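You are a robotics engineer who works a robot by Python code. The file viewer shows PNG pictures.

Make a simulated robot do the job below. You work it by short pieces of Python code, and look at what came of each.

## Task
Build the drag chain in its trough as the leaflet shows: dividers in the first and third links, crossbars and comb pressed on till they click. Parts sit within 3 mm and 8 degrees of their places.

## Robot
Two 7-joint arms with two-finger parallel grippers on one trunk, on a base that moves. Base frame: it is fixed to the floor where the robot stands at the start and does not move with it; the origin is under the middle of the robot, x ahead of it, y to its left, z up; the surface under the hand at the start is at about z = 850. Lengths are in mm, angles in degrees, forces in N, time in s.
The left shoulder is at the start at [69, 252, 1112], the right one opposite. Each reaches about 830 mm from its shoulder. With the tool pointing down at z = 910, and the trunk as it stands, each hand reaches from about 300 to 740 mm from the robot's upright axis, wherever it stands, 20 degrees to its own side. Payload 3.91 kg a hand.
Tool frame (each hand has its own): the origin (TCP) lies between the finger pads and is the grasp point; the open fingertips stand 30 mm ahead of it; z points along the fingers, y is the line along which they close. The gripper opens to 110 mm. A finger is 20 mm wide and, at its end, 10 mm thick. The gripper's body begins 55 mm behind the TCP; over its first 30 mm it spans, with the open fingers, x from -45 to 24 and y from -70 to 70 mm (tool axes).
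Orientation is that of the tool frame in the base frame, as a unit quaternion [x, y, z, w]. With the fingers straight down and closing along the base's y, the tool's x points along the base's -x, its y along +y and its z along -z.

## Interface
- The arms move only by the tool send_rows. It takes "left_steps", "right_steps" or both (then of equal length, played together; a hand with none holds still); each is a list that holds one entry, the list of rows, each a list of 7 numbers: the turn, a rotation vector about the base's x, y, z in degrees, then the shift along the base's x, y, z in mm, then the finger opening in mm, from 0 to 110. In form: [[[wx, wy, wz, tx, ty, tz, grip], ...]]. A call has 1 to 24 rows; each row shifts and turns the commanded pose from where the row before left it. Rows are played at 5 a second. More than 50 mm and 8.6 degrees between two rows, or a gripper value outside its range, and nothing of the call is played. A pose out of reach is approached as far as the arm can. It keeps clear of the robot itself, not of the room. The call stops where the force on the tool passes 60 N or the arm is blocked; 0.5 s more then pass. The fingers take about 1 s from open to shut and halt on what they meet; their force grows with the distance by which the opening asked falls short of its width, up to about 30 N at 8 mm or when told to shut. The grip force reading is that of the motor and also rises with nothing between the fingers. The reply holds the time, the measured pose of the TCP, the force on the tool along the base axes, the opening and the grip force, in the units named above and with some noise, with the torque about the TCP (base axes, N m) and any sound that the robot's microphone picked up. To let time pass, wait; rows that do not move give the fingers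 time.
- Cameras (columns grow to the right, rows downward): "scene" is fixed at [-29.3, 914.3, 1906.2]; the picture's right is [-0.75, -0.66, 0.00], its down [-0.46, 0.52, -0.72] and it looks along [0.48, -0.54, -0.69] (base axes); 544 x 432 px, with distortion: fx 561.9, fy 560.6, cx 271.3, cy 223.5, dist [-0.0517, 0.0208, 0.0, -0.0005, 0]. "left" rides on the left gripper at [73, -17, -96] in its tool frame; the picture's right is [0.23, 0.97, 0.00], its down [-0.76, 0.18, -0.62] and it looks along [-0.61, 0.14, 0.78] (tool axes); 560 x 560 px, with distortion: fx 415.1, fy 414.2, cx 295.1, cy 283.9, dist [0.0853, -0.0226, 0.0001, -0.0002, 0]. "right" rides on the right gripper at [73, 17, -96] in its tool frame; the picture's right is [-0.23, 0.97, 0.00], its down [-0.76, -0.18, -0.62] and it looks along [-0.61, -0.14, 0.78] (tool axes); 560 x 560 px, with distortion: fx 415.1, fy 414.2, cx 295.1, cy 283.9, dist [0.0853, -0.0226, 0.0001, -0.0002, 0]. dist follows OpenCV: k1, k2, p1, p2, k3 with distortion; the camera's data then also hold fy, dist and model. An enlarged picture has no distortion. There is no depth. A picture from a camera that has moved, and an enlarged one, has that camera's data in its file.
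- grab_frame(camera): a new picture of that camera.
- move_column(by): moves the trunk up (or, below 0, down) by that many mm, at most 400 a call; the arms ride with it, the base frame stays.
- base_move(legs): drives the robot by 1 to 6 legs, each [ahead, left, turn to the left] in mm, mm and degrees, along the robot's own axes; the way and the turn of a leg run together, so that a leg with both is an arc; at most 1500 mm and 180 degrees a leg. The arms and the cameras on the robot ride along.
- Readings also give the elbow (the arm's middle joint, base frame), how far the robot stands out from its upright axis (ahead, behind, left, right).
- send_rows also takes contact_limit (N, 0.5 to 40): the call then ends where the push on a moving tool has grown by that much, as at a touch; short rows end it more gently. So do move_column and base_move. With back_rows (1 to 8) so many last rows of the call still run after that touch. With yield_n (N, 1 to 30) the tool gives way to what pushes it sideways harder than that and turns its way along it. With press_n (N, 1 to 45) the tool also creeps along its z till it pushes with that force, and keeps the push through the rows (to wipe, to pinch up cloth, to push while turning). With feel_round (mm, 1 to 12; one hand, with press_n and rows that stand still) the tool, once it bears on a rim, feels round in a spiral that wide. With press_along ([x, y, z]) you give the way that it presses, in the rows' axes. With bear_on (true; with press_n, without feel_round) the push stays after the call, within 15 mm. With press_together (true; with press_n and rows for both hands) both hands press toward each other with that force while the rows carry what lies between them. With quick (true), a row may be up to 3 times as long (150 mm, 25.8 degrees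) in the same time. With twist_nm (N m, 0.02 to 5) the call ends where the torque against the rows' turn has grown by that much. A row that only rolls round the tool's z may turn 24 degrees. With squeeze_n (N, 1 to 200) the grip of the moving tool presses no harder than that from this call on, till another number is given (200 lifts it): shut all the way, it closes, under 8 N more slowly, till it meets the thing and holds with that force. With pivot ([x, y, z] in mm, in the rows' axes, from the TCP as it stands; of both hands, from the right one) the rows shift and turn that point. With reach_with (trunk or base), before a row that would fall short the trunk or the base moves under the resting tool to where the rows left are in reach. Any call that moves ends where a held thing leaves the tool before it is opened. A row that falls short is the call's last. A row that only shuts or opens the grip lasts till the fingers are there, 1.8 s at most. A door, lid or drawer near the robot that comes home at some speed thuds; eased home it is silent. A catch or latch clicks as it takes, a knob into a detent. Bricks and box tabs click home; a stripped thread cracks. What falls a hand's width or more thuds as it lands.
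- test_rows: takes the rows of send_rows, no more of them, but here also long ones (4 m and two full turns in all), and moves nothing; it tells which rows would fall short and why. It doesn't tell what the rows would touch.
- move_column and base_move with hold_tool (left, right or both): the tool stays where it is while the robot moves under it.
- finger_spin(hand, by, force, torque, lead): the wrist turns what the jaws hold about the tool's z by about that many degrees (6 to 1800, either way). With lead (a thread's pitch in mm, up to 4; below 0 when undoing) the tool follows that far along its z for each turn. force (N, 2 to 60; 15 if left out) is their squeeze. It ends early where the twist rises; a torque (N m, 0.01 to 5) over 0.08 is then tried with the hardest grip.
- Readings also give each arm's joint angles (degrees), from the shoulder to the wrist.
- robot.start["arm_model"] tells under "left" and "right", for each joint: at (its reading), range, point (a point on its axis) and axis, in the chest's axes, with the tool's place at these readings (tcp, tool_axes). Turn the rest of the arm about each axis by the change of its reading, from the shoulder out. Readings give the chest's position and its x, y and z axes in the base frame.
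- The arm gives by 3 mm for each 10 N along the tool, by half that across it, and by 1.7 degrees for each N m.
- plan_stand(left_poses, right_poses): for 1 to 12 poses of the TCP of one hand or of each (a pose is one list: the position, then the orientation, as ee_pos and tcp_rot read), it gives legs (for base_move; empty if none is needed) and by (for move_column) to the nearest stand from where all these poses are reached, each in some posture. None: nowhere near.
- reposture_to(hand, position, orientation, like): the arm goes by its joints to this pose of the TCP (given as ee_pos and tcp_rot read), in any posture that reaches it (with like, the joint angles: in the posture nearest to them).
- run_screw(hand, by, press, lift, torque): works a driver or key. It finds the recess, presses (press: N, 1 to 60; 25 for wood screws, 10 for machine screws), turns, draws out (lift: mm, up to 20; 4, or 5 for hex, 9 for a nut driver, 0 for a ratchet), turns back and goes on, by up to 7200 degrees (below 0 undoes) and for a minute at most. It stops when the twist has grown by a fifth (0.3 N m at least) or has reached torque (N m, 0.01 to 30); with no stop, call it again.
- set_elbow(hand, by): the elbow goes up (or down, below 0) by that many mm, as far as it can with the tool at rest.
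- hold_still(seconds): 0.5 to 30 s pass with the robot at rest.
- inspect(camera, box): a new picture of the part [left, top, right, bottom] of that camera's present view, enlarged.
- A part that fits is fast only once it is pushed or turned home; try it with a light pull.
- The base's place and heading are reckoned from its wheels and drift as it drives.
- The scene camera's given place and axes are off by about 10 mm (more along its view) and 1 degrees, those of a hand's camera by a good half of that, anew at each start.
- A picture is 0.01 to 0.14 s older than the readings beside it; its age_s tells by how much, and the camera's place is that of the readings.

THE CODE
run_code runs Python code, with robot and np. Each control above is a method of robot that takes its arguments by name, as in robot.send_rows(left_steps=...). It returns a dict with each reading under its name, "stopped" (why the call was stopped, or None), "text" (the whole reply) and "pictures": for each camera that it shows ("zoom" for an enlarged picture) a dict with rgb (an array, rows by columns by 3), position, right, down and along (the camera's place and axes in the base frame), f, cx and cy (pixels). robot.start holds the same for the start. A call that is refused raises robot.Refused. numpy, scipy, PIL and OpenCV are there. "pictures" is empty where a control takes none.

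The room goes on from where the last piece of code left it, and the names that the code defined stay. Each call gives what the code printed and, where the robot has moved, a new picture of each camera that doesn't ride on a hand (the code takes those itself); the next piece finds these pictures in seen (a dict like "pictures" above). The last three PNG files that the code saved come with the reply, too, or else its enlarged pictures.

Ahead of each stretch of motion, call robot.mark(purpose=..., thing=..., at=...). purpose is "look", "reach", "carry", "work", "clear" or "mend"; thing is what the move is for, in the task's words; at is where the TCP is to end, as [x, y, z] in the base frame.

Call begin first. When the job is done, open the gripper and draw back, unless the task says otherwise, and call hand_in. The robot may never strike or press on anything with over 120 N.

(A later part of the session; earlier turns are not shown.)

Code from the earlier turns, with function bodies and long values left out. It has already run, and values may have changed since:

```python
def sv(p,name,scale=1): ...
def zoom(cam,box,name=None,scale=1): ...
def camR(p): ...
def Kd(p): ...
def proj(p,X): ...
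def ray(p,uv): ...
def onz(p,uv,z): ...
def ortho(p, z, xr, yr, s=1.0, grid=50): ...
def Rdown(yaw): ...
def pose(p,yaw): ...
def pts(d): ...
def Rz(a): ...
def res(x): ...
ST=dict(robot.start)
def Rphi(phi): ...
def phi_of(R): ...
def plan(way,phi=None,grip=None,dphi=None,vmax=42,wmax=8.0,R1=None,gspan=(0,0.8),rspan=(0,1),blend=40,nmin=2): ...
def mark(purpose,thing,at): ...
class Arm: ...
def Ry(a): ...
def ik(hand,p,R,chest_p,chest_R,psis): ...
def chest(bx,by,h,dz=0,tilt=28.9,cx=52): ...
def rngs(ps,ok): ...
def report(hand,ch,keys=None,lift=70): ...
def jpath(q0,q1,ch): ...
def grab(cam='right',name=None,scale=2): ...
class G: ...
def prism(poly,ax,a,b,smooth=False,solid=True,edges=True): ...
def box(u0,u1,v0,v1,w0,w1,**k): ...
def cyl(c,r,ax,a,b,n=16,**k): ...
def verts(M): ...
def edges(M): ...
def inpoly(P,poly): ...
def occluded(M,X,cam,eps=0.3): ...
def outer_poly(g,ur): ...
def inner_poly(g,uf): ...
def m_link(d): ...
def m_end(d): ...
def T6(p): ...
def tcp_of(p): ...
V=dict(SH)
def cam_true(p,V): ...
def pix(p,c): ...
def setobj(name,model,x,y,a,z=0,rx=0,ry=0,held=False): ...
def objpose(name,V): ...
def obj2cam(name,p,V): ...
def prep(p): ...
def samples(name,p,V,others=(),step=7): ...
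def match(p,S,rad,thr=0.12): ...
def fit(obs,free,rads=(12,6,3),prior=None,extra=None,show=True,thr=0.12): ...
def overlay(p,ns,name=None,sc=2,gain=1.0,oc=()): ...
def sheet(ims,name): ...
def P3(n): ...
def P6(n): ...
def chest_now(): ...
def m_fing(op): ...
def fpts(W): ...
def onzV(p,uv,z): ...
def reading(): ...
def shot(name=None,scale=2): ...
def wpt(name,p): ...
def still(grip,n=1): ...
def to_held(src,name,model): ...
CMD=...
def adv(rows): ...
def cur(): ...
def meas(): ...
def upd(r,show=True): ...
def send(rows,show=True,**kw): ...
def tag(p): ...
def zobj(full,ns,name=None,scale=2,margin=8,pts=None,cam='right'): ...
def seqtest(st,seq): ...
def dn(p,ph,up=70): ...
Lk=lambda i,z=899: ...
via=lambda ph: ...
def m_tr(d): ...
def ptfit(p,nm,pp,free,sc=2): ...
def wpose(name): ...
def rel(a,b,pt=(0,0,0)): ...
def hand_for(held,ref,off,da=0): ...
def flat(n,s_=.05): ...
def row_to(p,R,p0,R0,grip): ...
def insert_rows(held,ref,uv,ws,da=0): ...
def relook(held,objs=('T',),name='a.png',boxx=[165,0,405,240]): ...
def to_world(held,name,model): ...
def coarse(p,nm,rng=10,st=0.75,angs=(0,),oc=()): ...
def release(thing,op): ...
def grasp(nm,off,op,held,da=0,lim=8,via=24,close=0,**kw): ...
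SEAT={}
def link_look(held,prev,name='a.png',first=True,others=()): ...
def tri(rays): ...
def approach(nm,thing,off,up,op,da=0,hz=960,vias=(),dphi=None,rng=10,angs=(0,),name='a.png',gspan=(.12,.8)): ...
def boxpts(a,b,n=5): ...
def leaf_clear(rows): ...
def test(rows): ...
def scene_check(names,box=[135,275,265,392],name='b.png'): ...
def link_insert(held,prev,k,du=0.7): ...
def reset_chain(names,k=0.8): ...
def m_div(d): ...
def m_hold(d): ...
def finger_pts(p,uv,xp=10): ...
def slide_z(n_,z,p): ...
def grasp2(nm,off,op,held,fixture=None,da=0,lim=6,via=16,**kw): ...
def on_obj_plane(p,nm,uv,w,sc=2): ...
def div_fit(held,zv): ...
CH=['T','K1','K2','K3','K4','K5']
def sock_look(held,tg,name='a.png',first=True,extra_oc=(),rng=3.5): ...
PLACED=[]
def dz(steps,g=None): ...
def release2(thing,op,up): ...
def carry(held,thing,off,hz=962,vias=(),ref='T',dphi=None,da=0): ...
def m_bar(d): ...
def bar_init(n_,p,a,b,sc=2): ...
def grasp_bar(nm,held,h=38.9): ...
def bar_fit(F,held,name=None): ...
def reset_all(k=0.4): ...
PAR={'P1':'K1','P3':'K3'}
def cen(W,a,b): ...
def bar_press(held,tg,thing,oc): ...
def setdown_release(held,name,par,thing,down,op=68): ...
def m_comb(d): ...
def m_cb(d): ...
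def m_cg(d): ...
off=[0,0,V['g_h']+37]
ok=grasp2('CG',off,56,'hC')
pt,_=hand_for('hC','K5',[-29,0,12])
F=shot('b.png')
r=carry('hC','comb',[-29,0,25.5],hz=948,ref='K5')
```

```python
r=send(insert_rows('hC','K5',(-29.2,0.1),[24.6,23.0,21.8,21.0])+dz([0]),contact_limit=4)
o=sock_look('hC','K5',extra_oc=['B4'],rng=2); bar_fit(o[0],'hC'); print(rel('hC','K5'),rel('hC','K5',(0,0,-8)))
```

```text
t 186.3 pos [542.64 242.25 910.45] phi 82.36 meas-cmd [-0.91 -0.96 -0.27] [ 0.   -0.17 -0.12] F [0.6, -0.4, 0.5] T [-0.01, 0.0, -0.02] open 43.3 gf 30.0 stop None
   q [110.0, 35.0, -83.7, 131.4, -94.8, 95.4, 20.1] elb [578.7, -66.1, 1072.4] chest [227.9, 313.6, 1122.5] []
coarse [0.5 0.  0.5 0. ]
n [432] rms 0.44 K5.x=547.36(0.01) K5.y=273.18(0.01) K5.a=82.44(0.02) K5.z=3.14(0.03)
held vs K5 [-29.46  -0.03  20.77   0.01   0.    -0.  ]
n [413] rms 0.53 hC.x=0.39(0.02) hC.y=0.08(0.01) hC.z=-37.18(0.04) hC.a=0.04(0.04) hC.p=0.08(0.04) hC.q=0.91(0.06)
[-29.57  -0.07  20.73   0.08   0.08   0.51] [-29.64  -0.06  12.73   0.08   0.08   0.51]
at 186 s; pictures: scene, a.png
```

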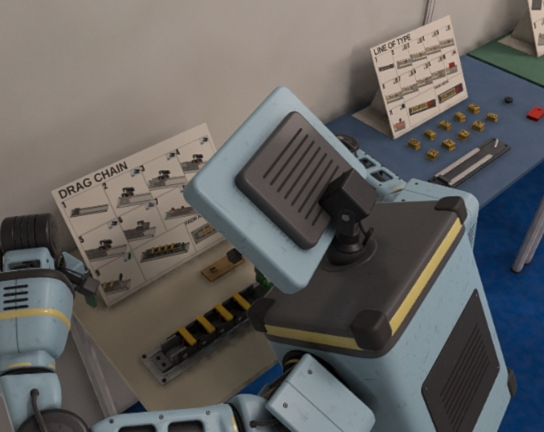

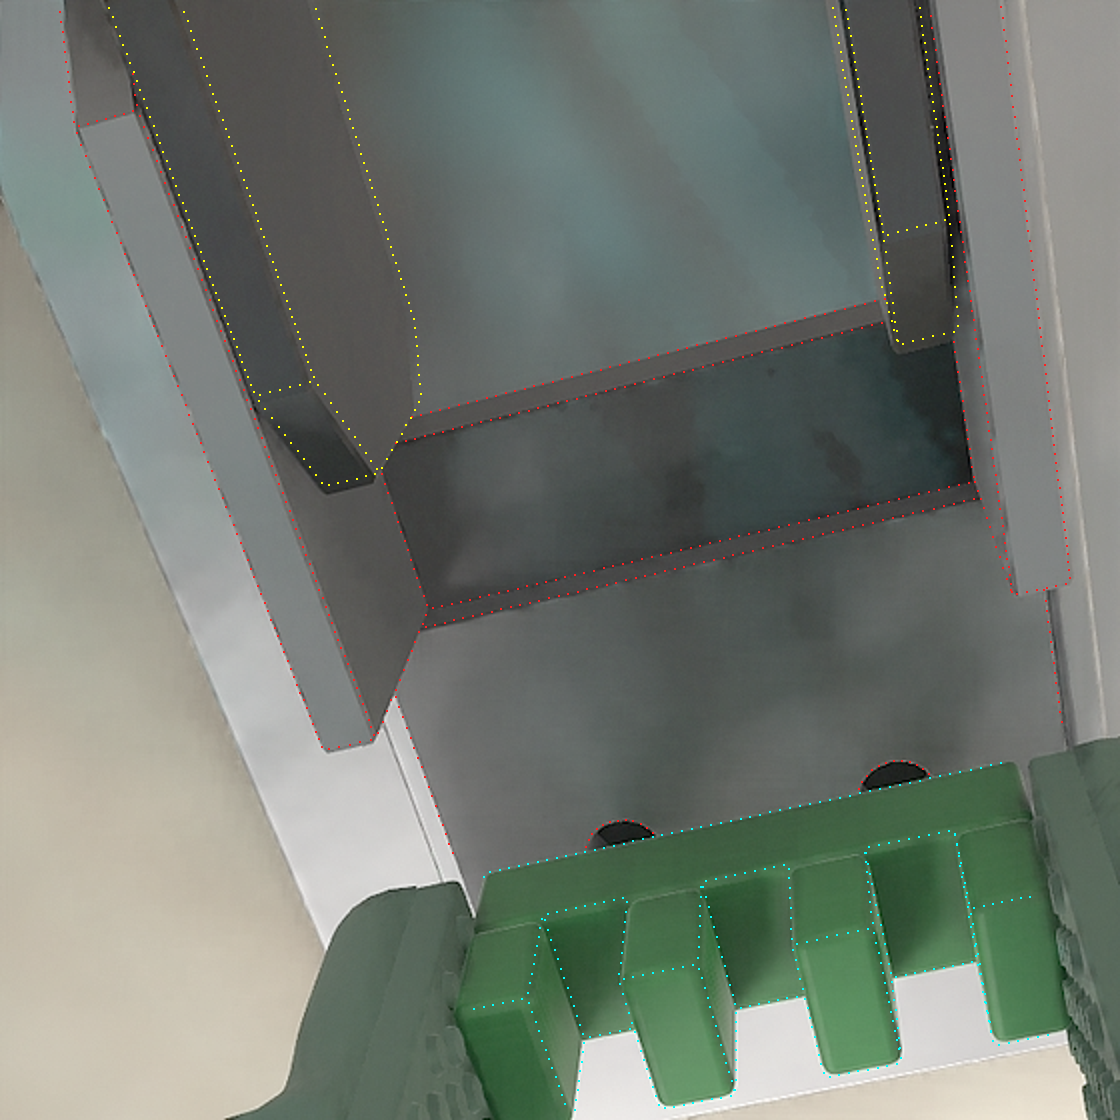

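```python
r=send(insert_rows('hC','K5',(-29.1,0.0),[20.0,18.8,17.4,16.0,15.0],da=0.08),contact_limit=4)
o=sock_look('hC','K5',extra_oc=['B4'],rng=2); bar_fit(o[0],'hC'); e=rel('hC','K5'); print(e)
if not r['stopped'] and e[2]<16.2 and abs(e[0]+29)<1:
    p,_=hand_for('hC','K5',[-29,0,11.9]); mark('work','comb',p)
    d=e[2]-11.9+4.7
    r=send(dz([-d/5]*5+[0]),contact_limit=20); print('HEARD',r.get('heard'))
    sh=ST['meas'][0][2]-CMD[0][2]
    for o_ in CH+PLACED: V[o_+'.z']-=sh
    o=sock_look('hC','K5',extra_oc=['B4'],rng=2); bar_fit(o[0],'hC'); e1=rel('hC','K5'); print('pressed',e1)
```

```text
t 187.7 pos [543.47 242.06 906.21] phi 82.47 meas-cmd [ 0.03 -1.3   1.23] [-0.2  -0.36 -0.01] F [0.6, -0.5, -0.3] T [0.0, 0.01, 0.02] open 43.3 gf 30.0 stop None
   q [109.4, 35.0, -84.1, 131.5, -96.1, 94.9, 20.2] elb [580.5, -64.4, 1068.1] chest [227.9, 313.7, 1122.5] []
coarse [0.52 0.   0.   0.  ]
n [430] rms 0.43 K5.x=547.28(0.01) K5.y=273.05(0.01) K5.a=82.27(0.02) K5.z=2.92(0.03)
held vs K5 [-28.95  -0.15  15.22   0.25  -0.     0.  ]
n [429] rms 0.51 hC.x=0.53(0.02) hC.y=0.08(0.01) hC.z=-37.15(0.04) hC.a=-0.01(0.04) hC.p=0.12(0.04) hC.q=0.65(0.06)
[-28.82  -0.15  15.26   0.2    0.05  -0.27]
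t 189.1 pos [543.59 242.66 902.04] phi 82.40 meas-cmd [ 0.15 -0.69  5.12] [-0.05 -0.29 -0.08] F [-0.7, -0.6, 13.1] T [-0.2, 0.01, -0.01] open 43.3 gf 29.5 stop None
   q [108.9, 35.3, -84.3, 131.4, -96.8, 94.6, 19.8] elb [577.3, -64.9, 1068.2] chest [226.3, 314.1, 1122.8] ['heard: snap']
HEARD snap
coarse [0.5 0.  0.5 0. ]
n [432] rms 0.42 K5.x=547.32(0.01) K5.y=273.35(0.01) K5.a=82.23(0.02) K5.z=-1.94(0.03)
held vs K5 [-29.12  -0.18  12.06   0.23   0.05  -0.27]
n [434] rms 0.51 hC.x=0.57(0.02) hC.y=0.09(0.01) hC.z=-37.10(0.04) hC.a=-0.05(0.04) hC.p=0.19(0.04) hC.q=0.61(0.06)
pressed [-29.08  -0.17  12.11   0.19   0.11  -0.3 ]
at 189 s; pictures: scene, a.png
```

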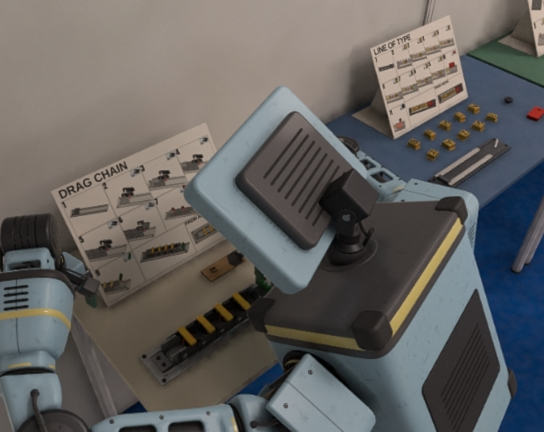

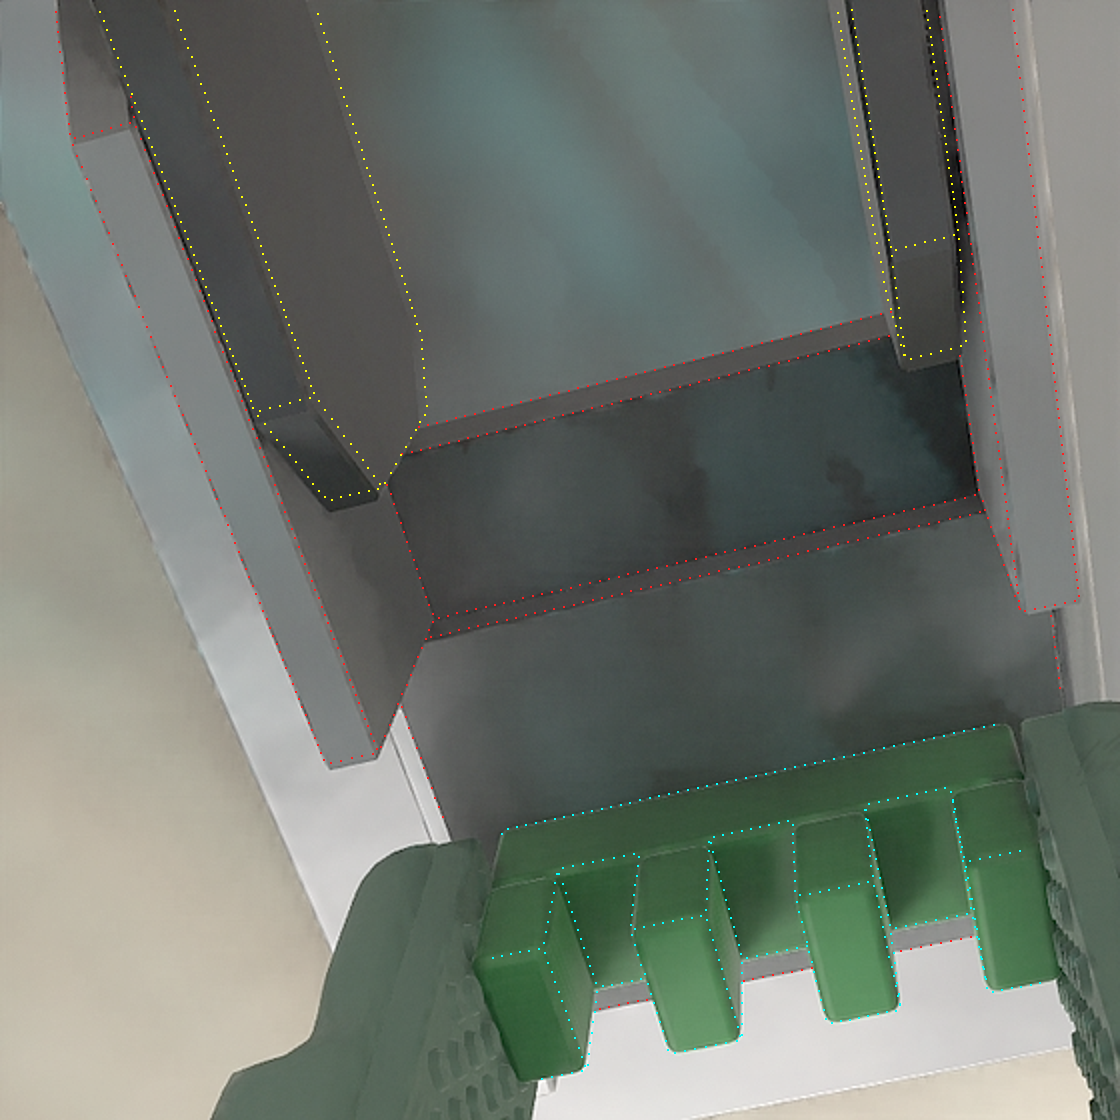

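```python
z0=ST['meas'][0][2]; up=5.0+1.4
r=send(dz([up*.6,up*.4,0]))
for o_ in CH+PLACED: V[o_+'.z']+=up
o=sock_look('hC','K5',extra_oc=['B4'],rng=2); bar_fit(o[0],'hC'); e2=rel('hC','K5'); rose=ST['meas'][0][2]-z0; print('pulled',e2,'hand rose',rose)
```

```text
t 190.0 pos [542.88 242.38 902.96] phi 82.45 meas-cmd [-0.56 -0.98 -0.36] [ 0.08 -0.01 -0.02] F [0.3, -0.3, -0.6] T [0.01, 0.0, -0.04] open 43.3 gf 29.6 stop None
   q [108.9, 35.4, -84.1, 131.5, -96.4, 94.5, 19.8] elb [579.3, -67.8, 1065.7] chest [228.0, 313.8, 1122.1] []
coarse [0.48 0.   0.   0.  ]
n [418] rms 0.40 K5.x=547.31(0.01) K5.y=273.43(0.01) K5.a=82.33(0.02) K5.z=4.69(0.02)
held vs K5 [-29.16  -0.14  11.88   0.09   0.11  -0.3 ]
n [440] rms 0.50 hC.x=0.59(0.02) hC.y=0.10(0.01) hC.z=-37.06(0.03) hC.a=-0.07(0.04) hC.p=0.24(0.04) hC.q=0.65(0.06)
pulled [-29.14  -0.13  11.92   0.07   0.17  -0.26] hand rose 0.9161603181153168
at 190 s; pictures: scene, a.png
```

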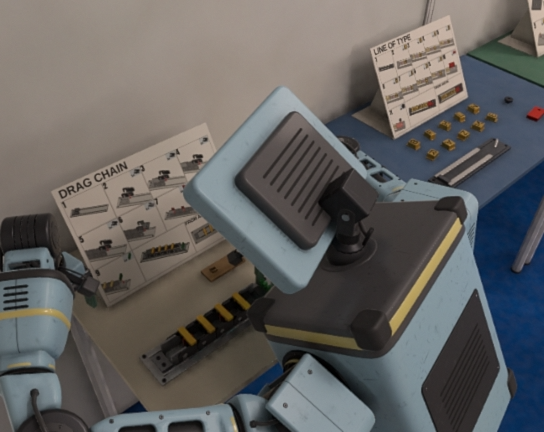

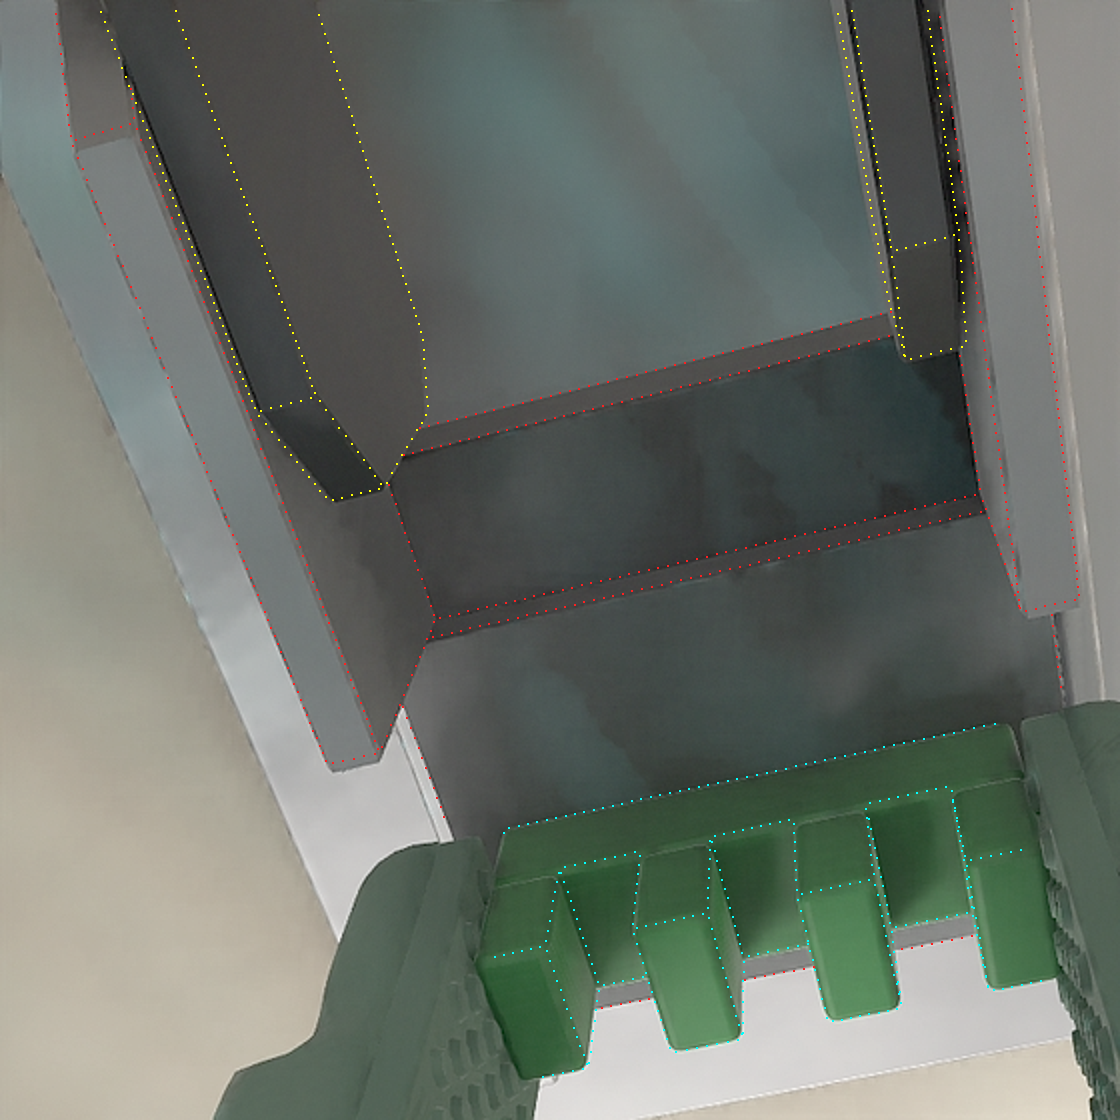

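```python
to_world('hC','CB',m_comb); PLACED.append('CB'); PAR['CB']='K5'
p,_=cur(); end=p+[0,0,150]
mark('clear','comb',end)
r=send(dz([-0.9,-0.3])+still(64))
rows=plan([end],vmax=35); t=test(rows)
if 'every row' in t['text']: r=send(rows)
F=shot('a.png')
L=robot.grab_frame(camera='left')['pictures']['left']
from PIL import Image
Image.fromarray(L['rgb']).resize((1120,1120)).save('b.png')
```

```text
t 190.9 pos [543.04 242.38 902.64] phi 82.45 meas-cmd [-0.4  -0.97  0.52] [ 0.08 -0.12 -0.02] F [0.1, 0.3, -0.3] T [-0.04, 0.01, 0.01] open 63.8 gf 0.1 stop None
   q [108.9, 35.4, -84.1, 131.5, -96.5, 94.5, 19.8] elb [579.3, -67.8, 1065.7] chest [228.0, 313.8, 1122.1] []
leaflet clearance 141.4
7 rows: every row is in reach
t 192.8 pos [ 543.36  241.3  1053.43] phi 82.44 meas-cmd [-0.08 -2.06  0.1 ] [ 0.05 -0.12 -0.04] F [0.0, -0.4, -0.2] T [0.0, 0.03, 0.03] open 63.8 gf 0.0 stop None
   q [128.5, 33.8, -74.1, 126.4, -71.1, 101.0, 20.1] elb [579.8, -58.0, 1170.1] chest [228.1, 313.8, 1121.6] []
at 193 s; pictures: scene, a.png, b.png
```

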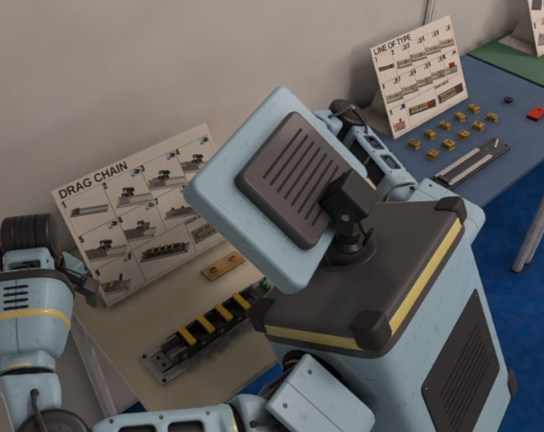

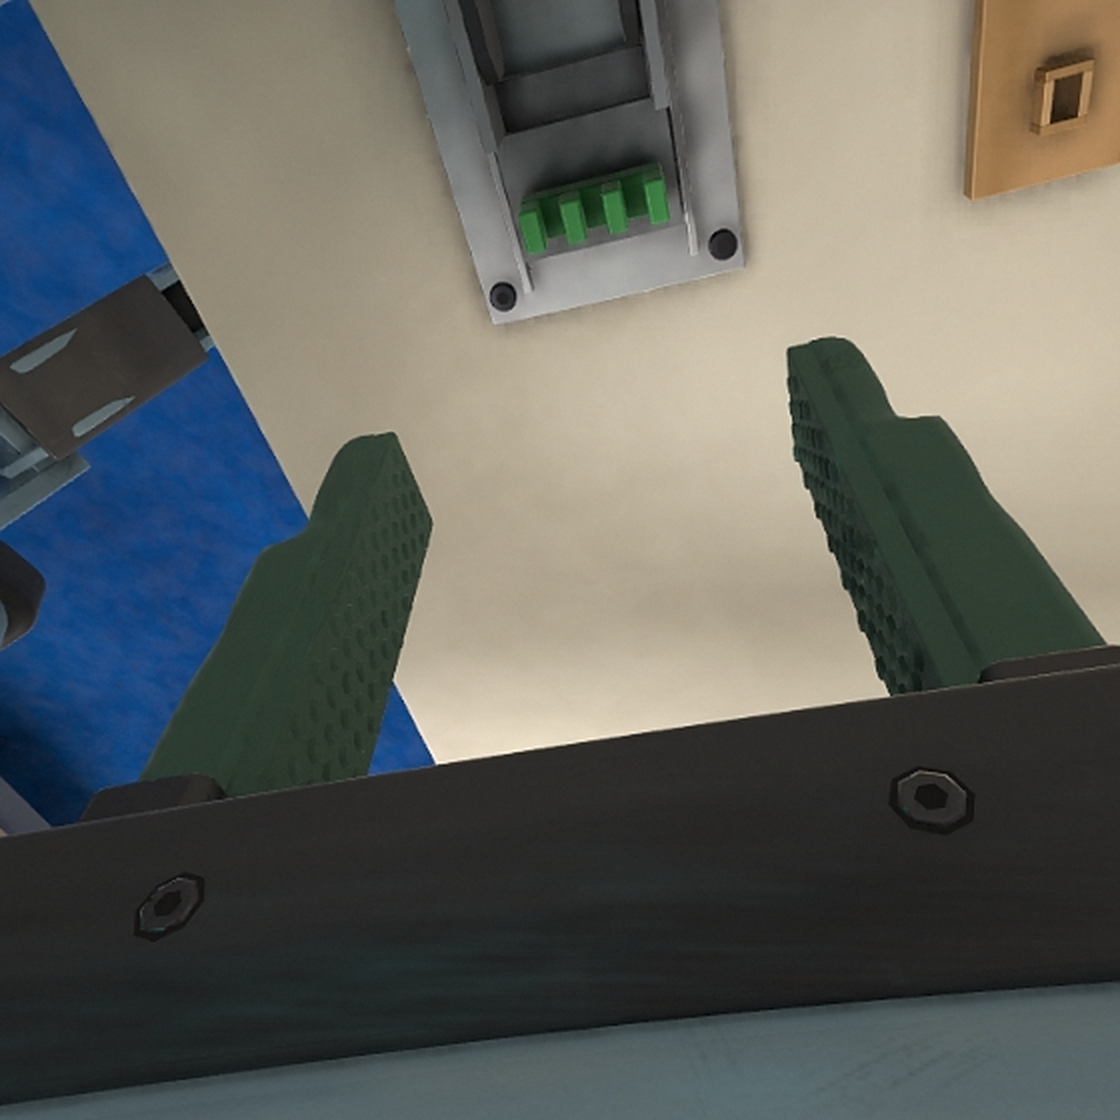

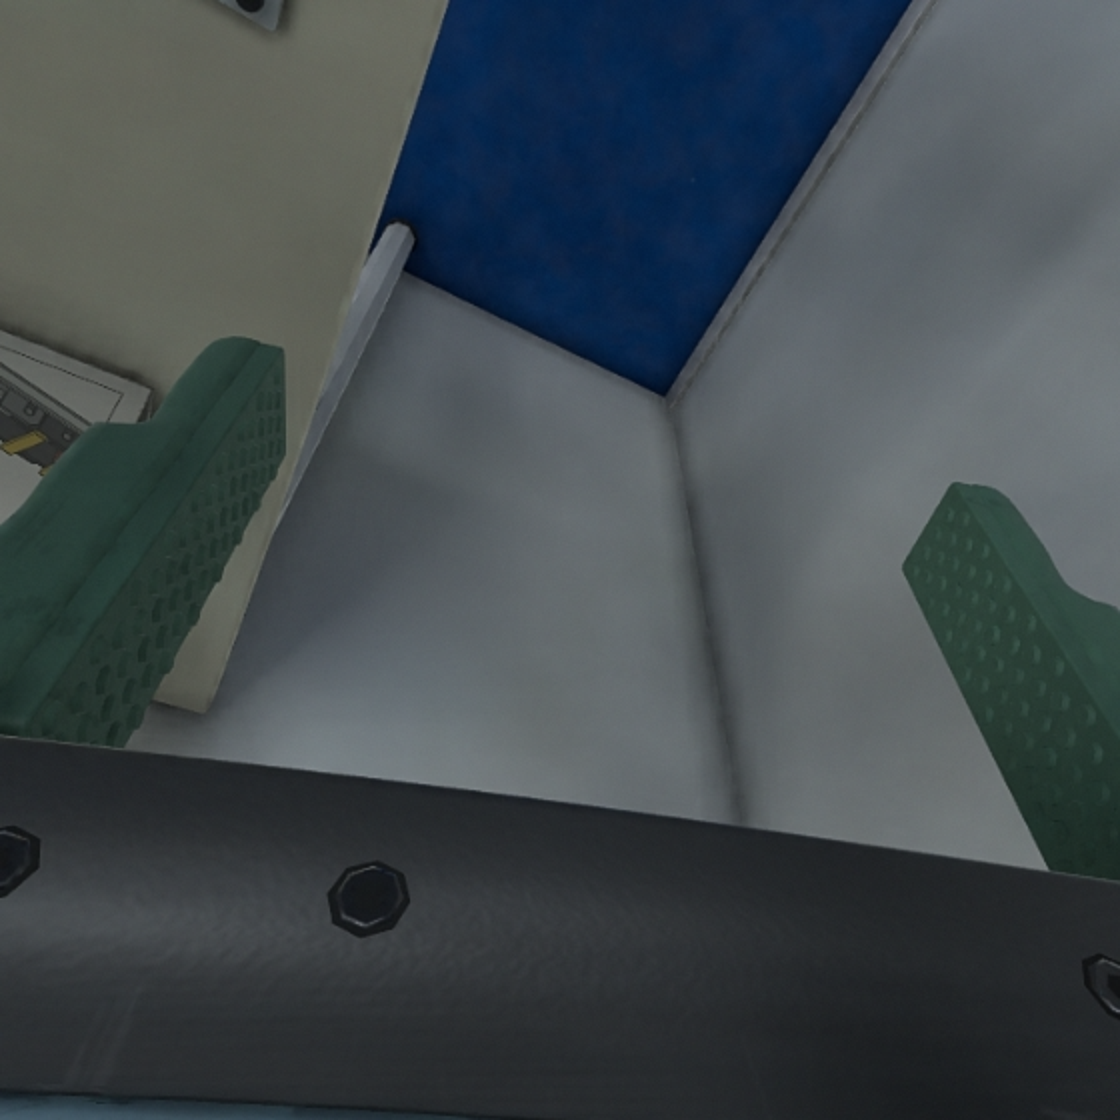

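```python
z1=zobj(F,['K5','CB'],margin=30)
fit([(z1,['K5'],['K4','CB'])],P3('K5')+['K5.z'],rads=(12,8,5,3),thr=0.08)
c=wpt('K5',[-29,0,11.9]); setobj('CB',m_comb,c[0],c[1],V['K5.a'],z=c[2]-V['zt'])
fit([(z1,['CB'])],P3('CB')+['CB.z'],rads=(8,5,3),thr=0.08)
print('comb vs bracket',rel('CB','K5'))
try:
    Vs=dict(V)
    fit([(z1,['T'],['K5','CB','K4'])],P3('T')+['T.z'],rads=(12,8,5,3),thr=0.08); print('K5 vs T',rel('K5','T'))
except Exception as e: print(e)
overlay(z1,['K5','CB','T'],'a.png',gain=1.3)
V.update(Vs)
zoom('scene',[135,262,285,392],'b.png',2)
zoom('scene',[45,115,245,315],'c.png',2)
```

```text
n [360] rms 0.36 K5.x=547.30(0.01) K5.y=272.50(0.01) K5.a=82.34(0.02) K5.z=2.60(0.06)
n [230] rms 0.40 CB.x=543.64(0.02) CB.y=244.15(0.05) CB.a=82.27(0.07) CB.z=15.79(0.20)
comb vs bracket [-28.58  -0.15  13.19  -0.07   0.     0.  ]
n [502] rms 0.45 T.x=574.35(0.07) T.y=473.41(0.03) T.a=82.40(0.02) T.z=2.65(0.06)
K5 vs T [-202.72    0.24   -0.06   -0.06    0.      0.  ]
at 193 s; pictures: a.png, b.png, c.png
```

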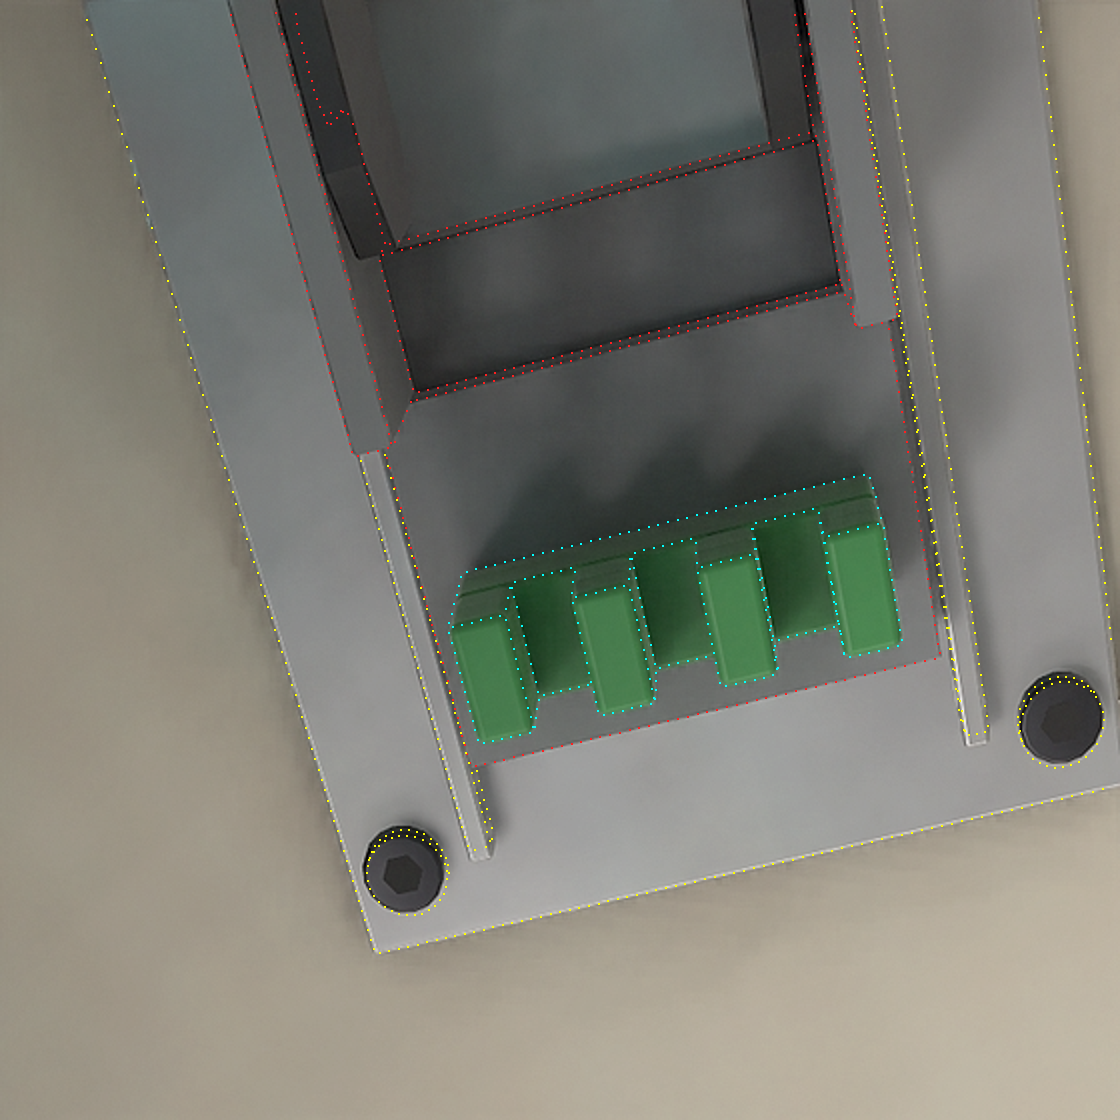

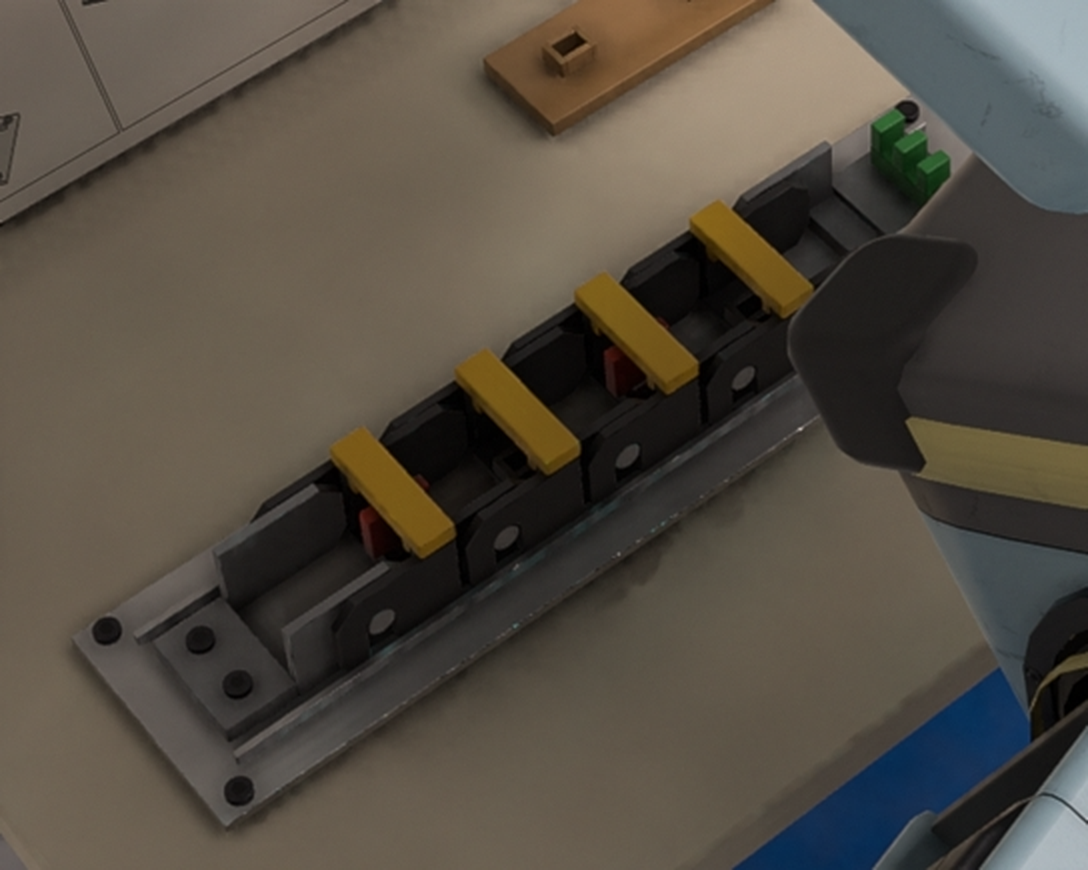

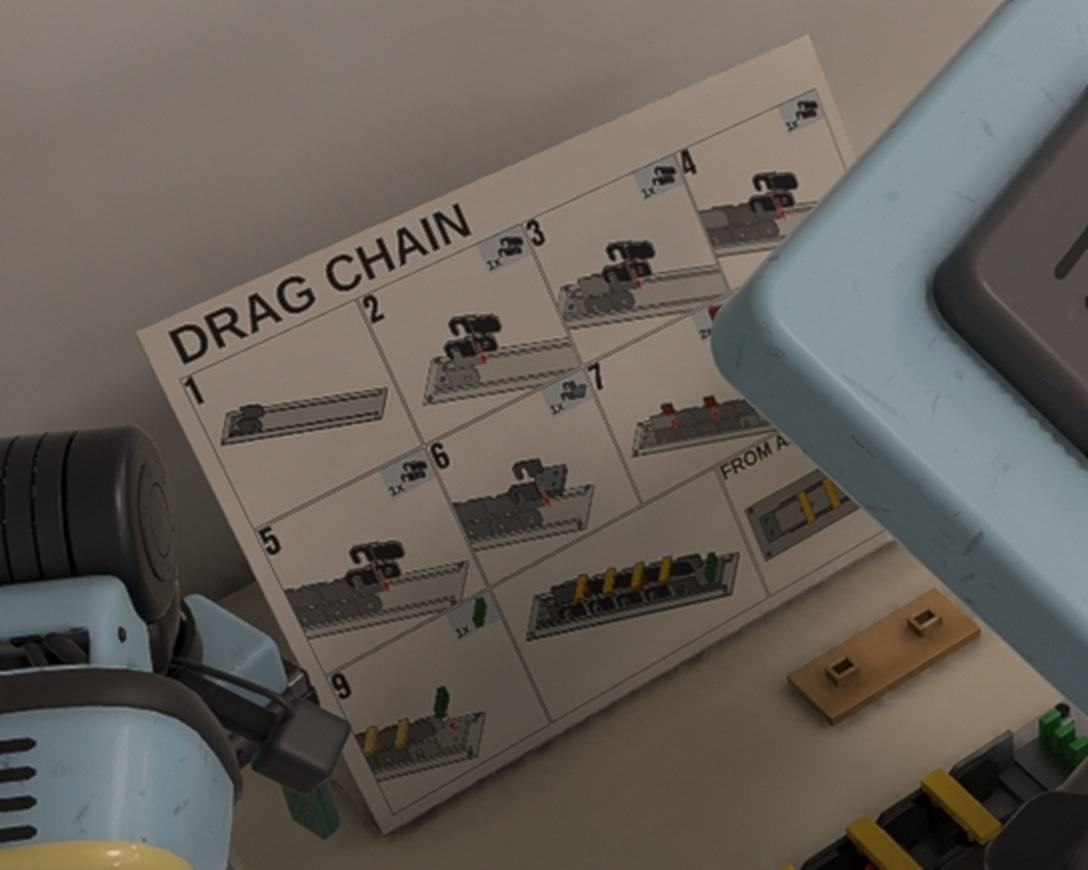

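```python
PL=list(PLACED); reset_all(k=0)
scene_check(['K1','K2','K3','K4','B1','B2','B3','B4'])
print(rel('P1','K1'),rel('P3','K3'))
```

```text
sK1 [ 0.05 -0.08  0.   -0.04  0.    0.  ]
sK2 [-50.24   0.32   0.     0.08   0.     0.  ]
sK3 [-100.41    0.18    0.     -0.03    0.      0.  ]
sK4 [-150.05    0.64    0.      0.16    0.      0.  ]
sB1 [ 1.09  0.37  0.   -0.    0.    0.  ]
sB2 [-48.66   0.77   0.     0.72   0.     0.  ]
sB3 [-99.03   0.57   0.     0.64   0.     0.  ]
sB4 [-150.27    0.62    0.      0.33    0.      0.  ]
[-0.16  0.04  2.77 -0.17  0.    0.  ] [-0.41 -0.14  4.03  0.36  0.    0.  ]
at 193 s; pictures: b.png
```

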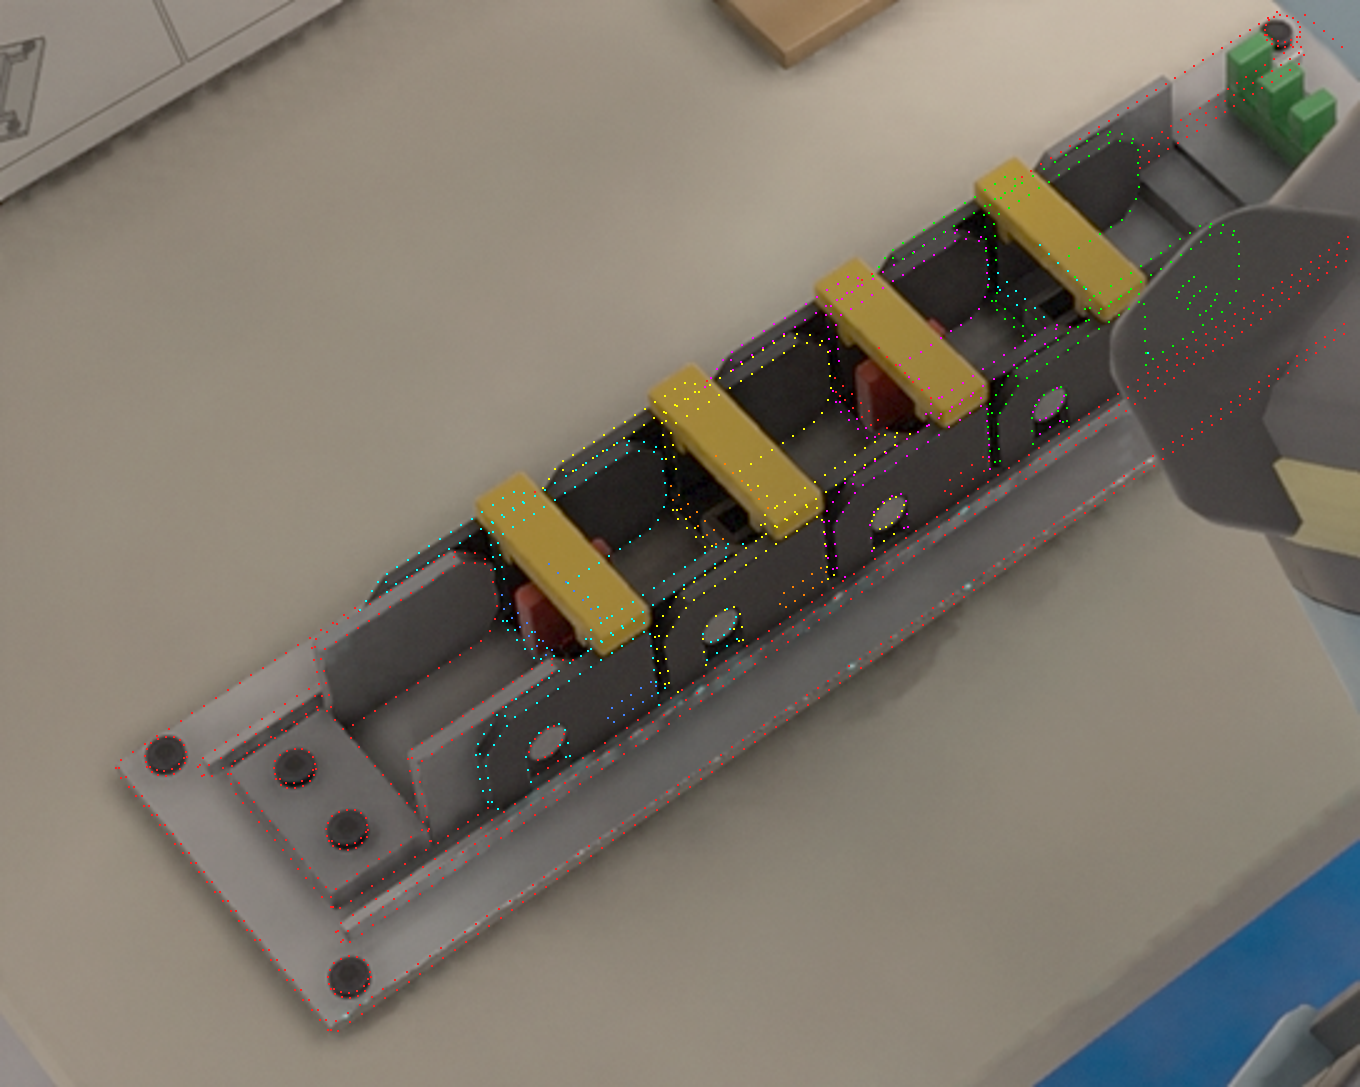

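Request:
hand_in()

```text
Handed in.
```

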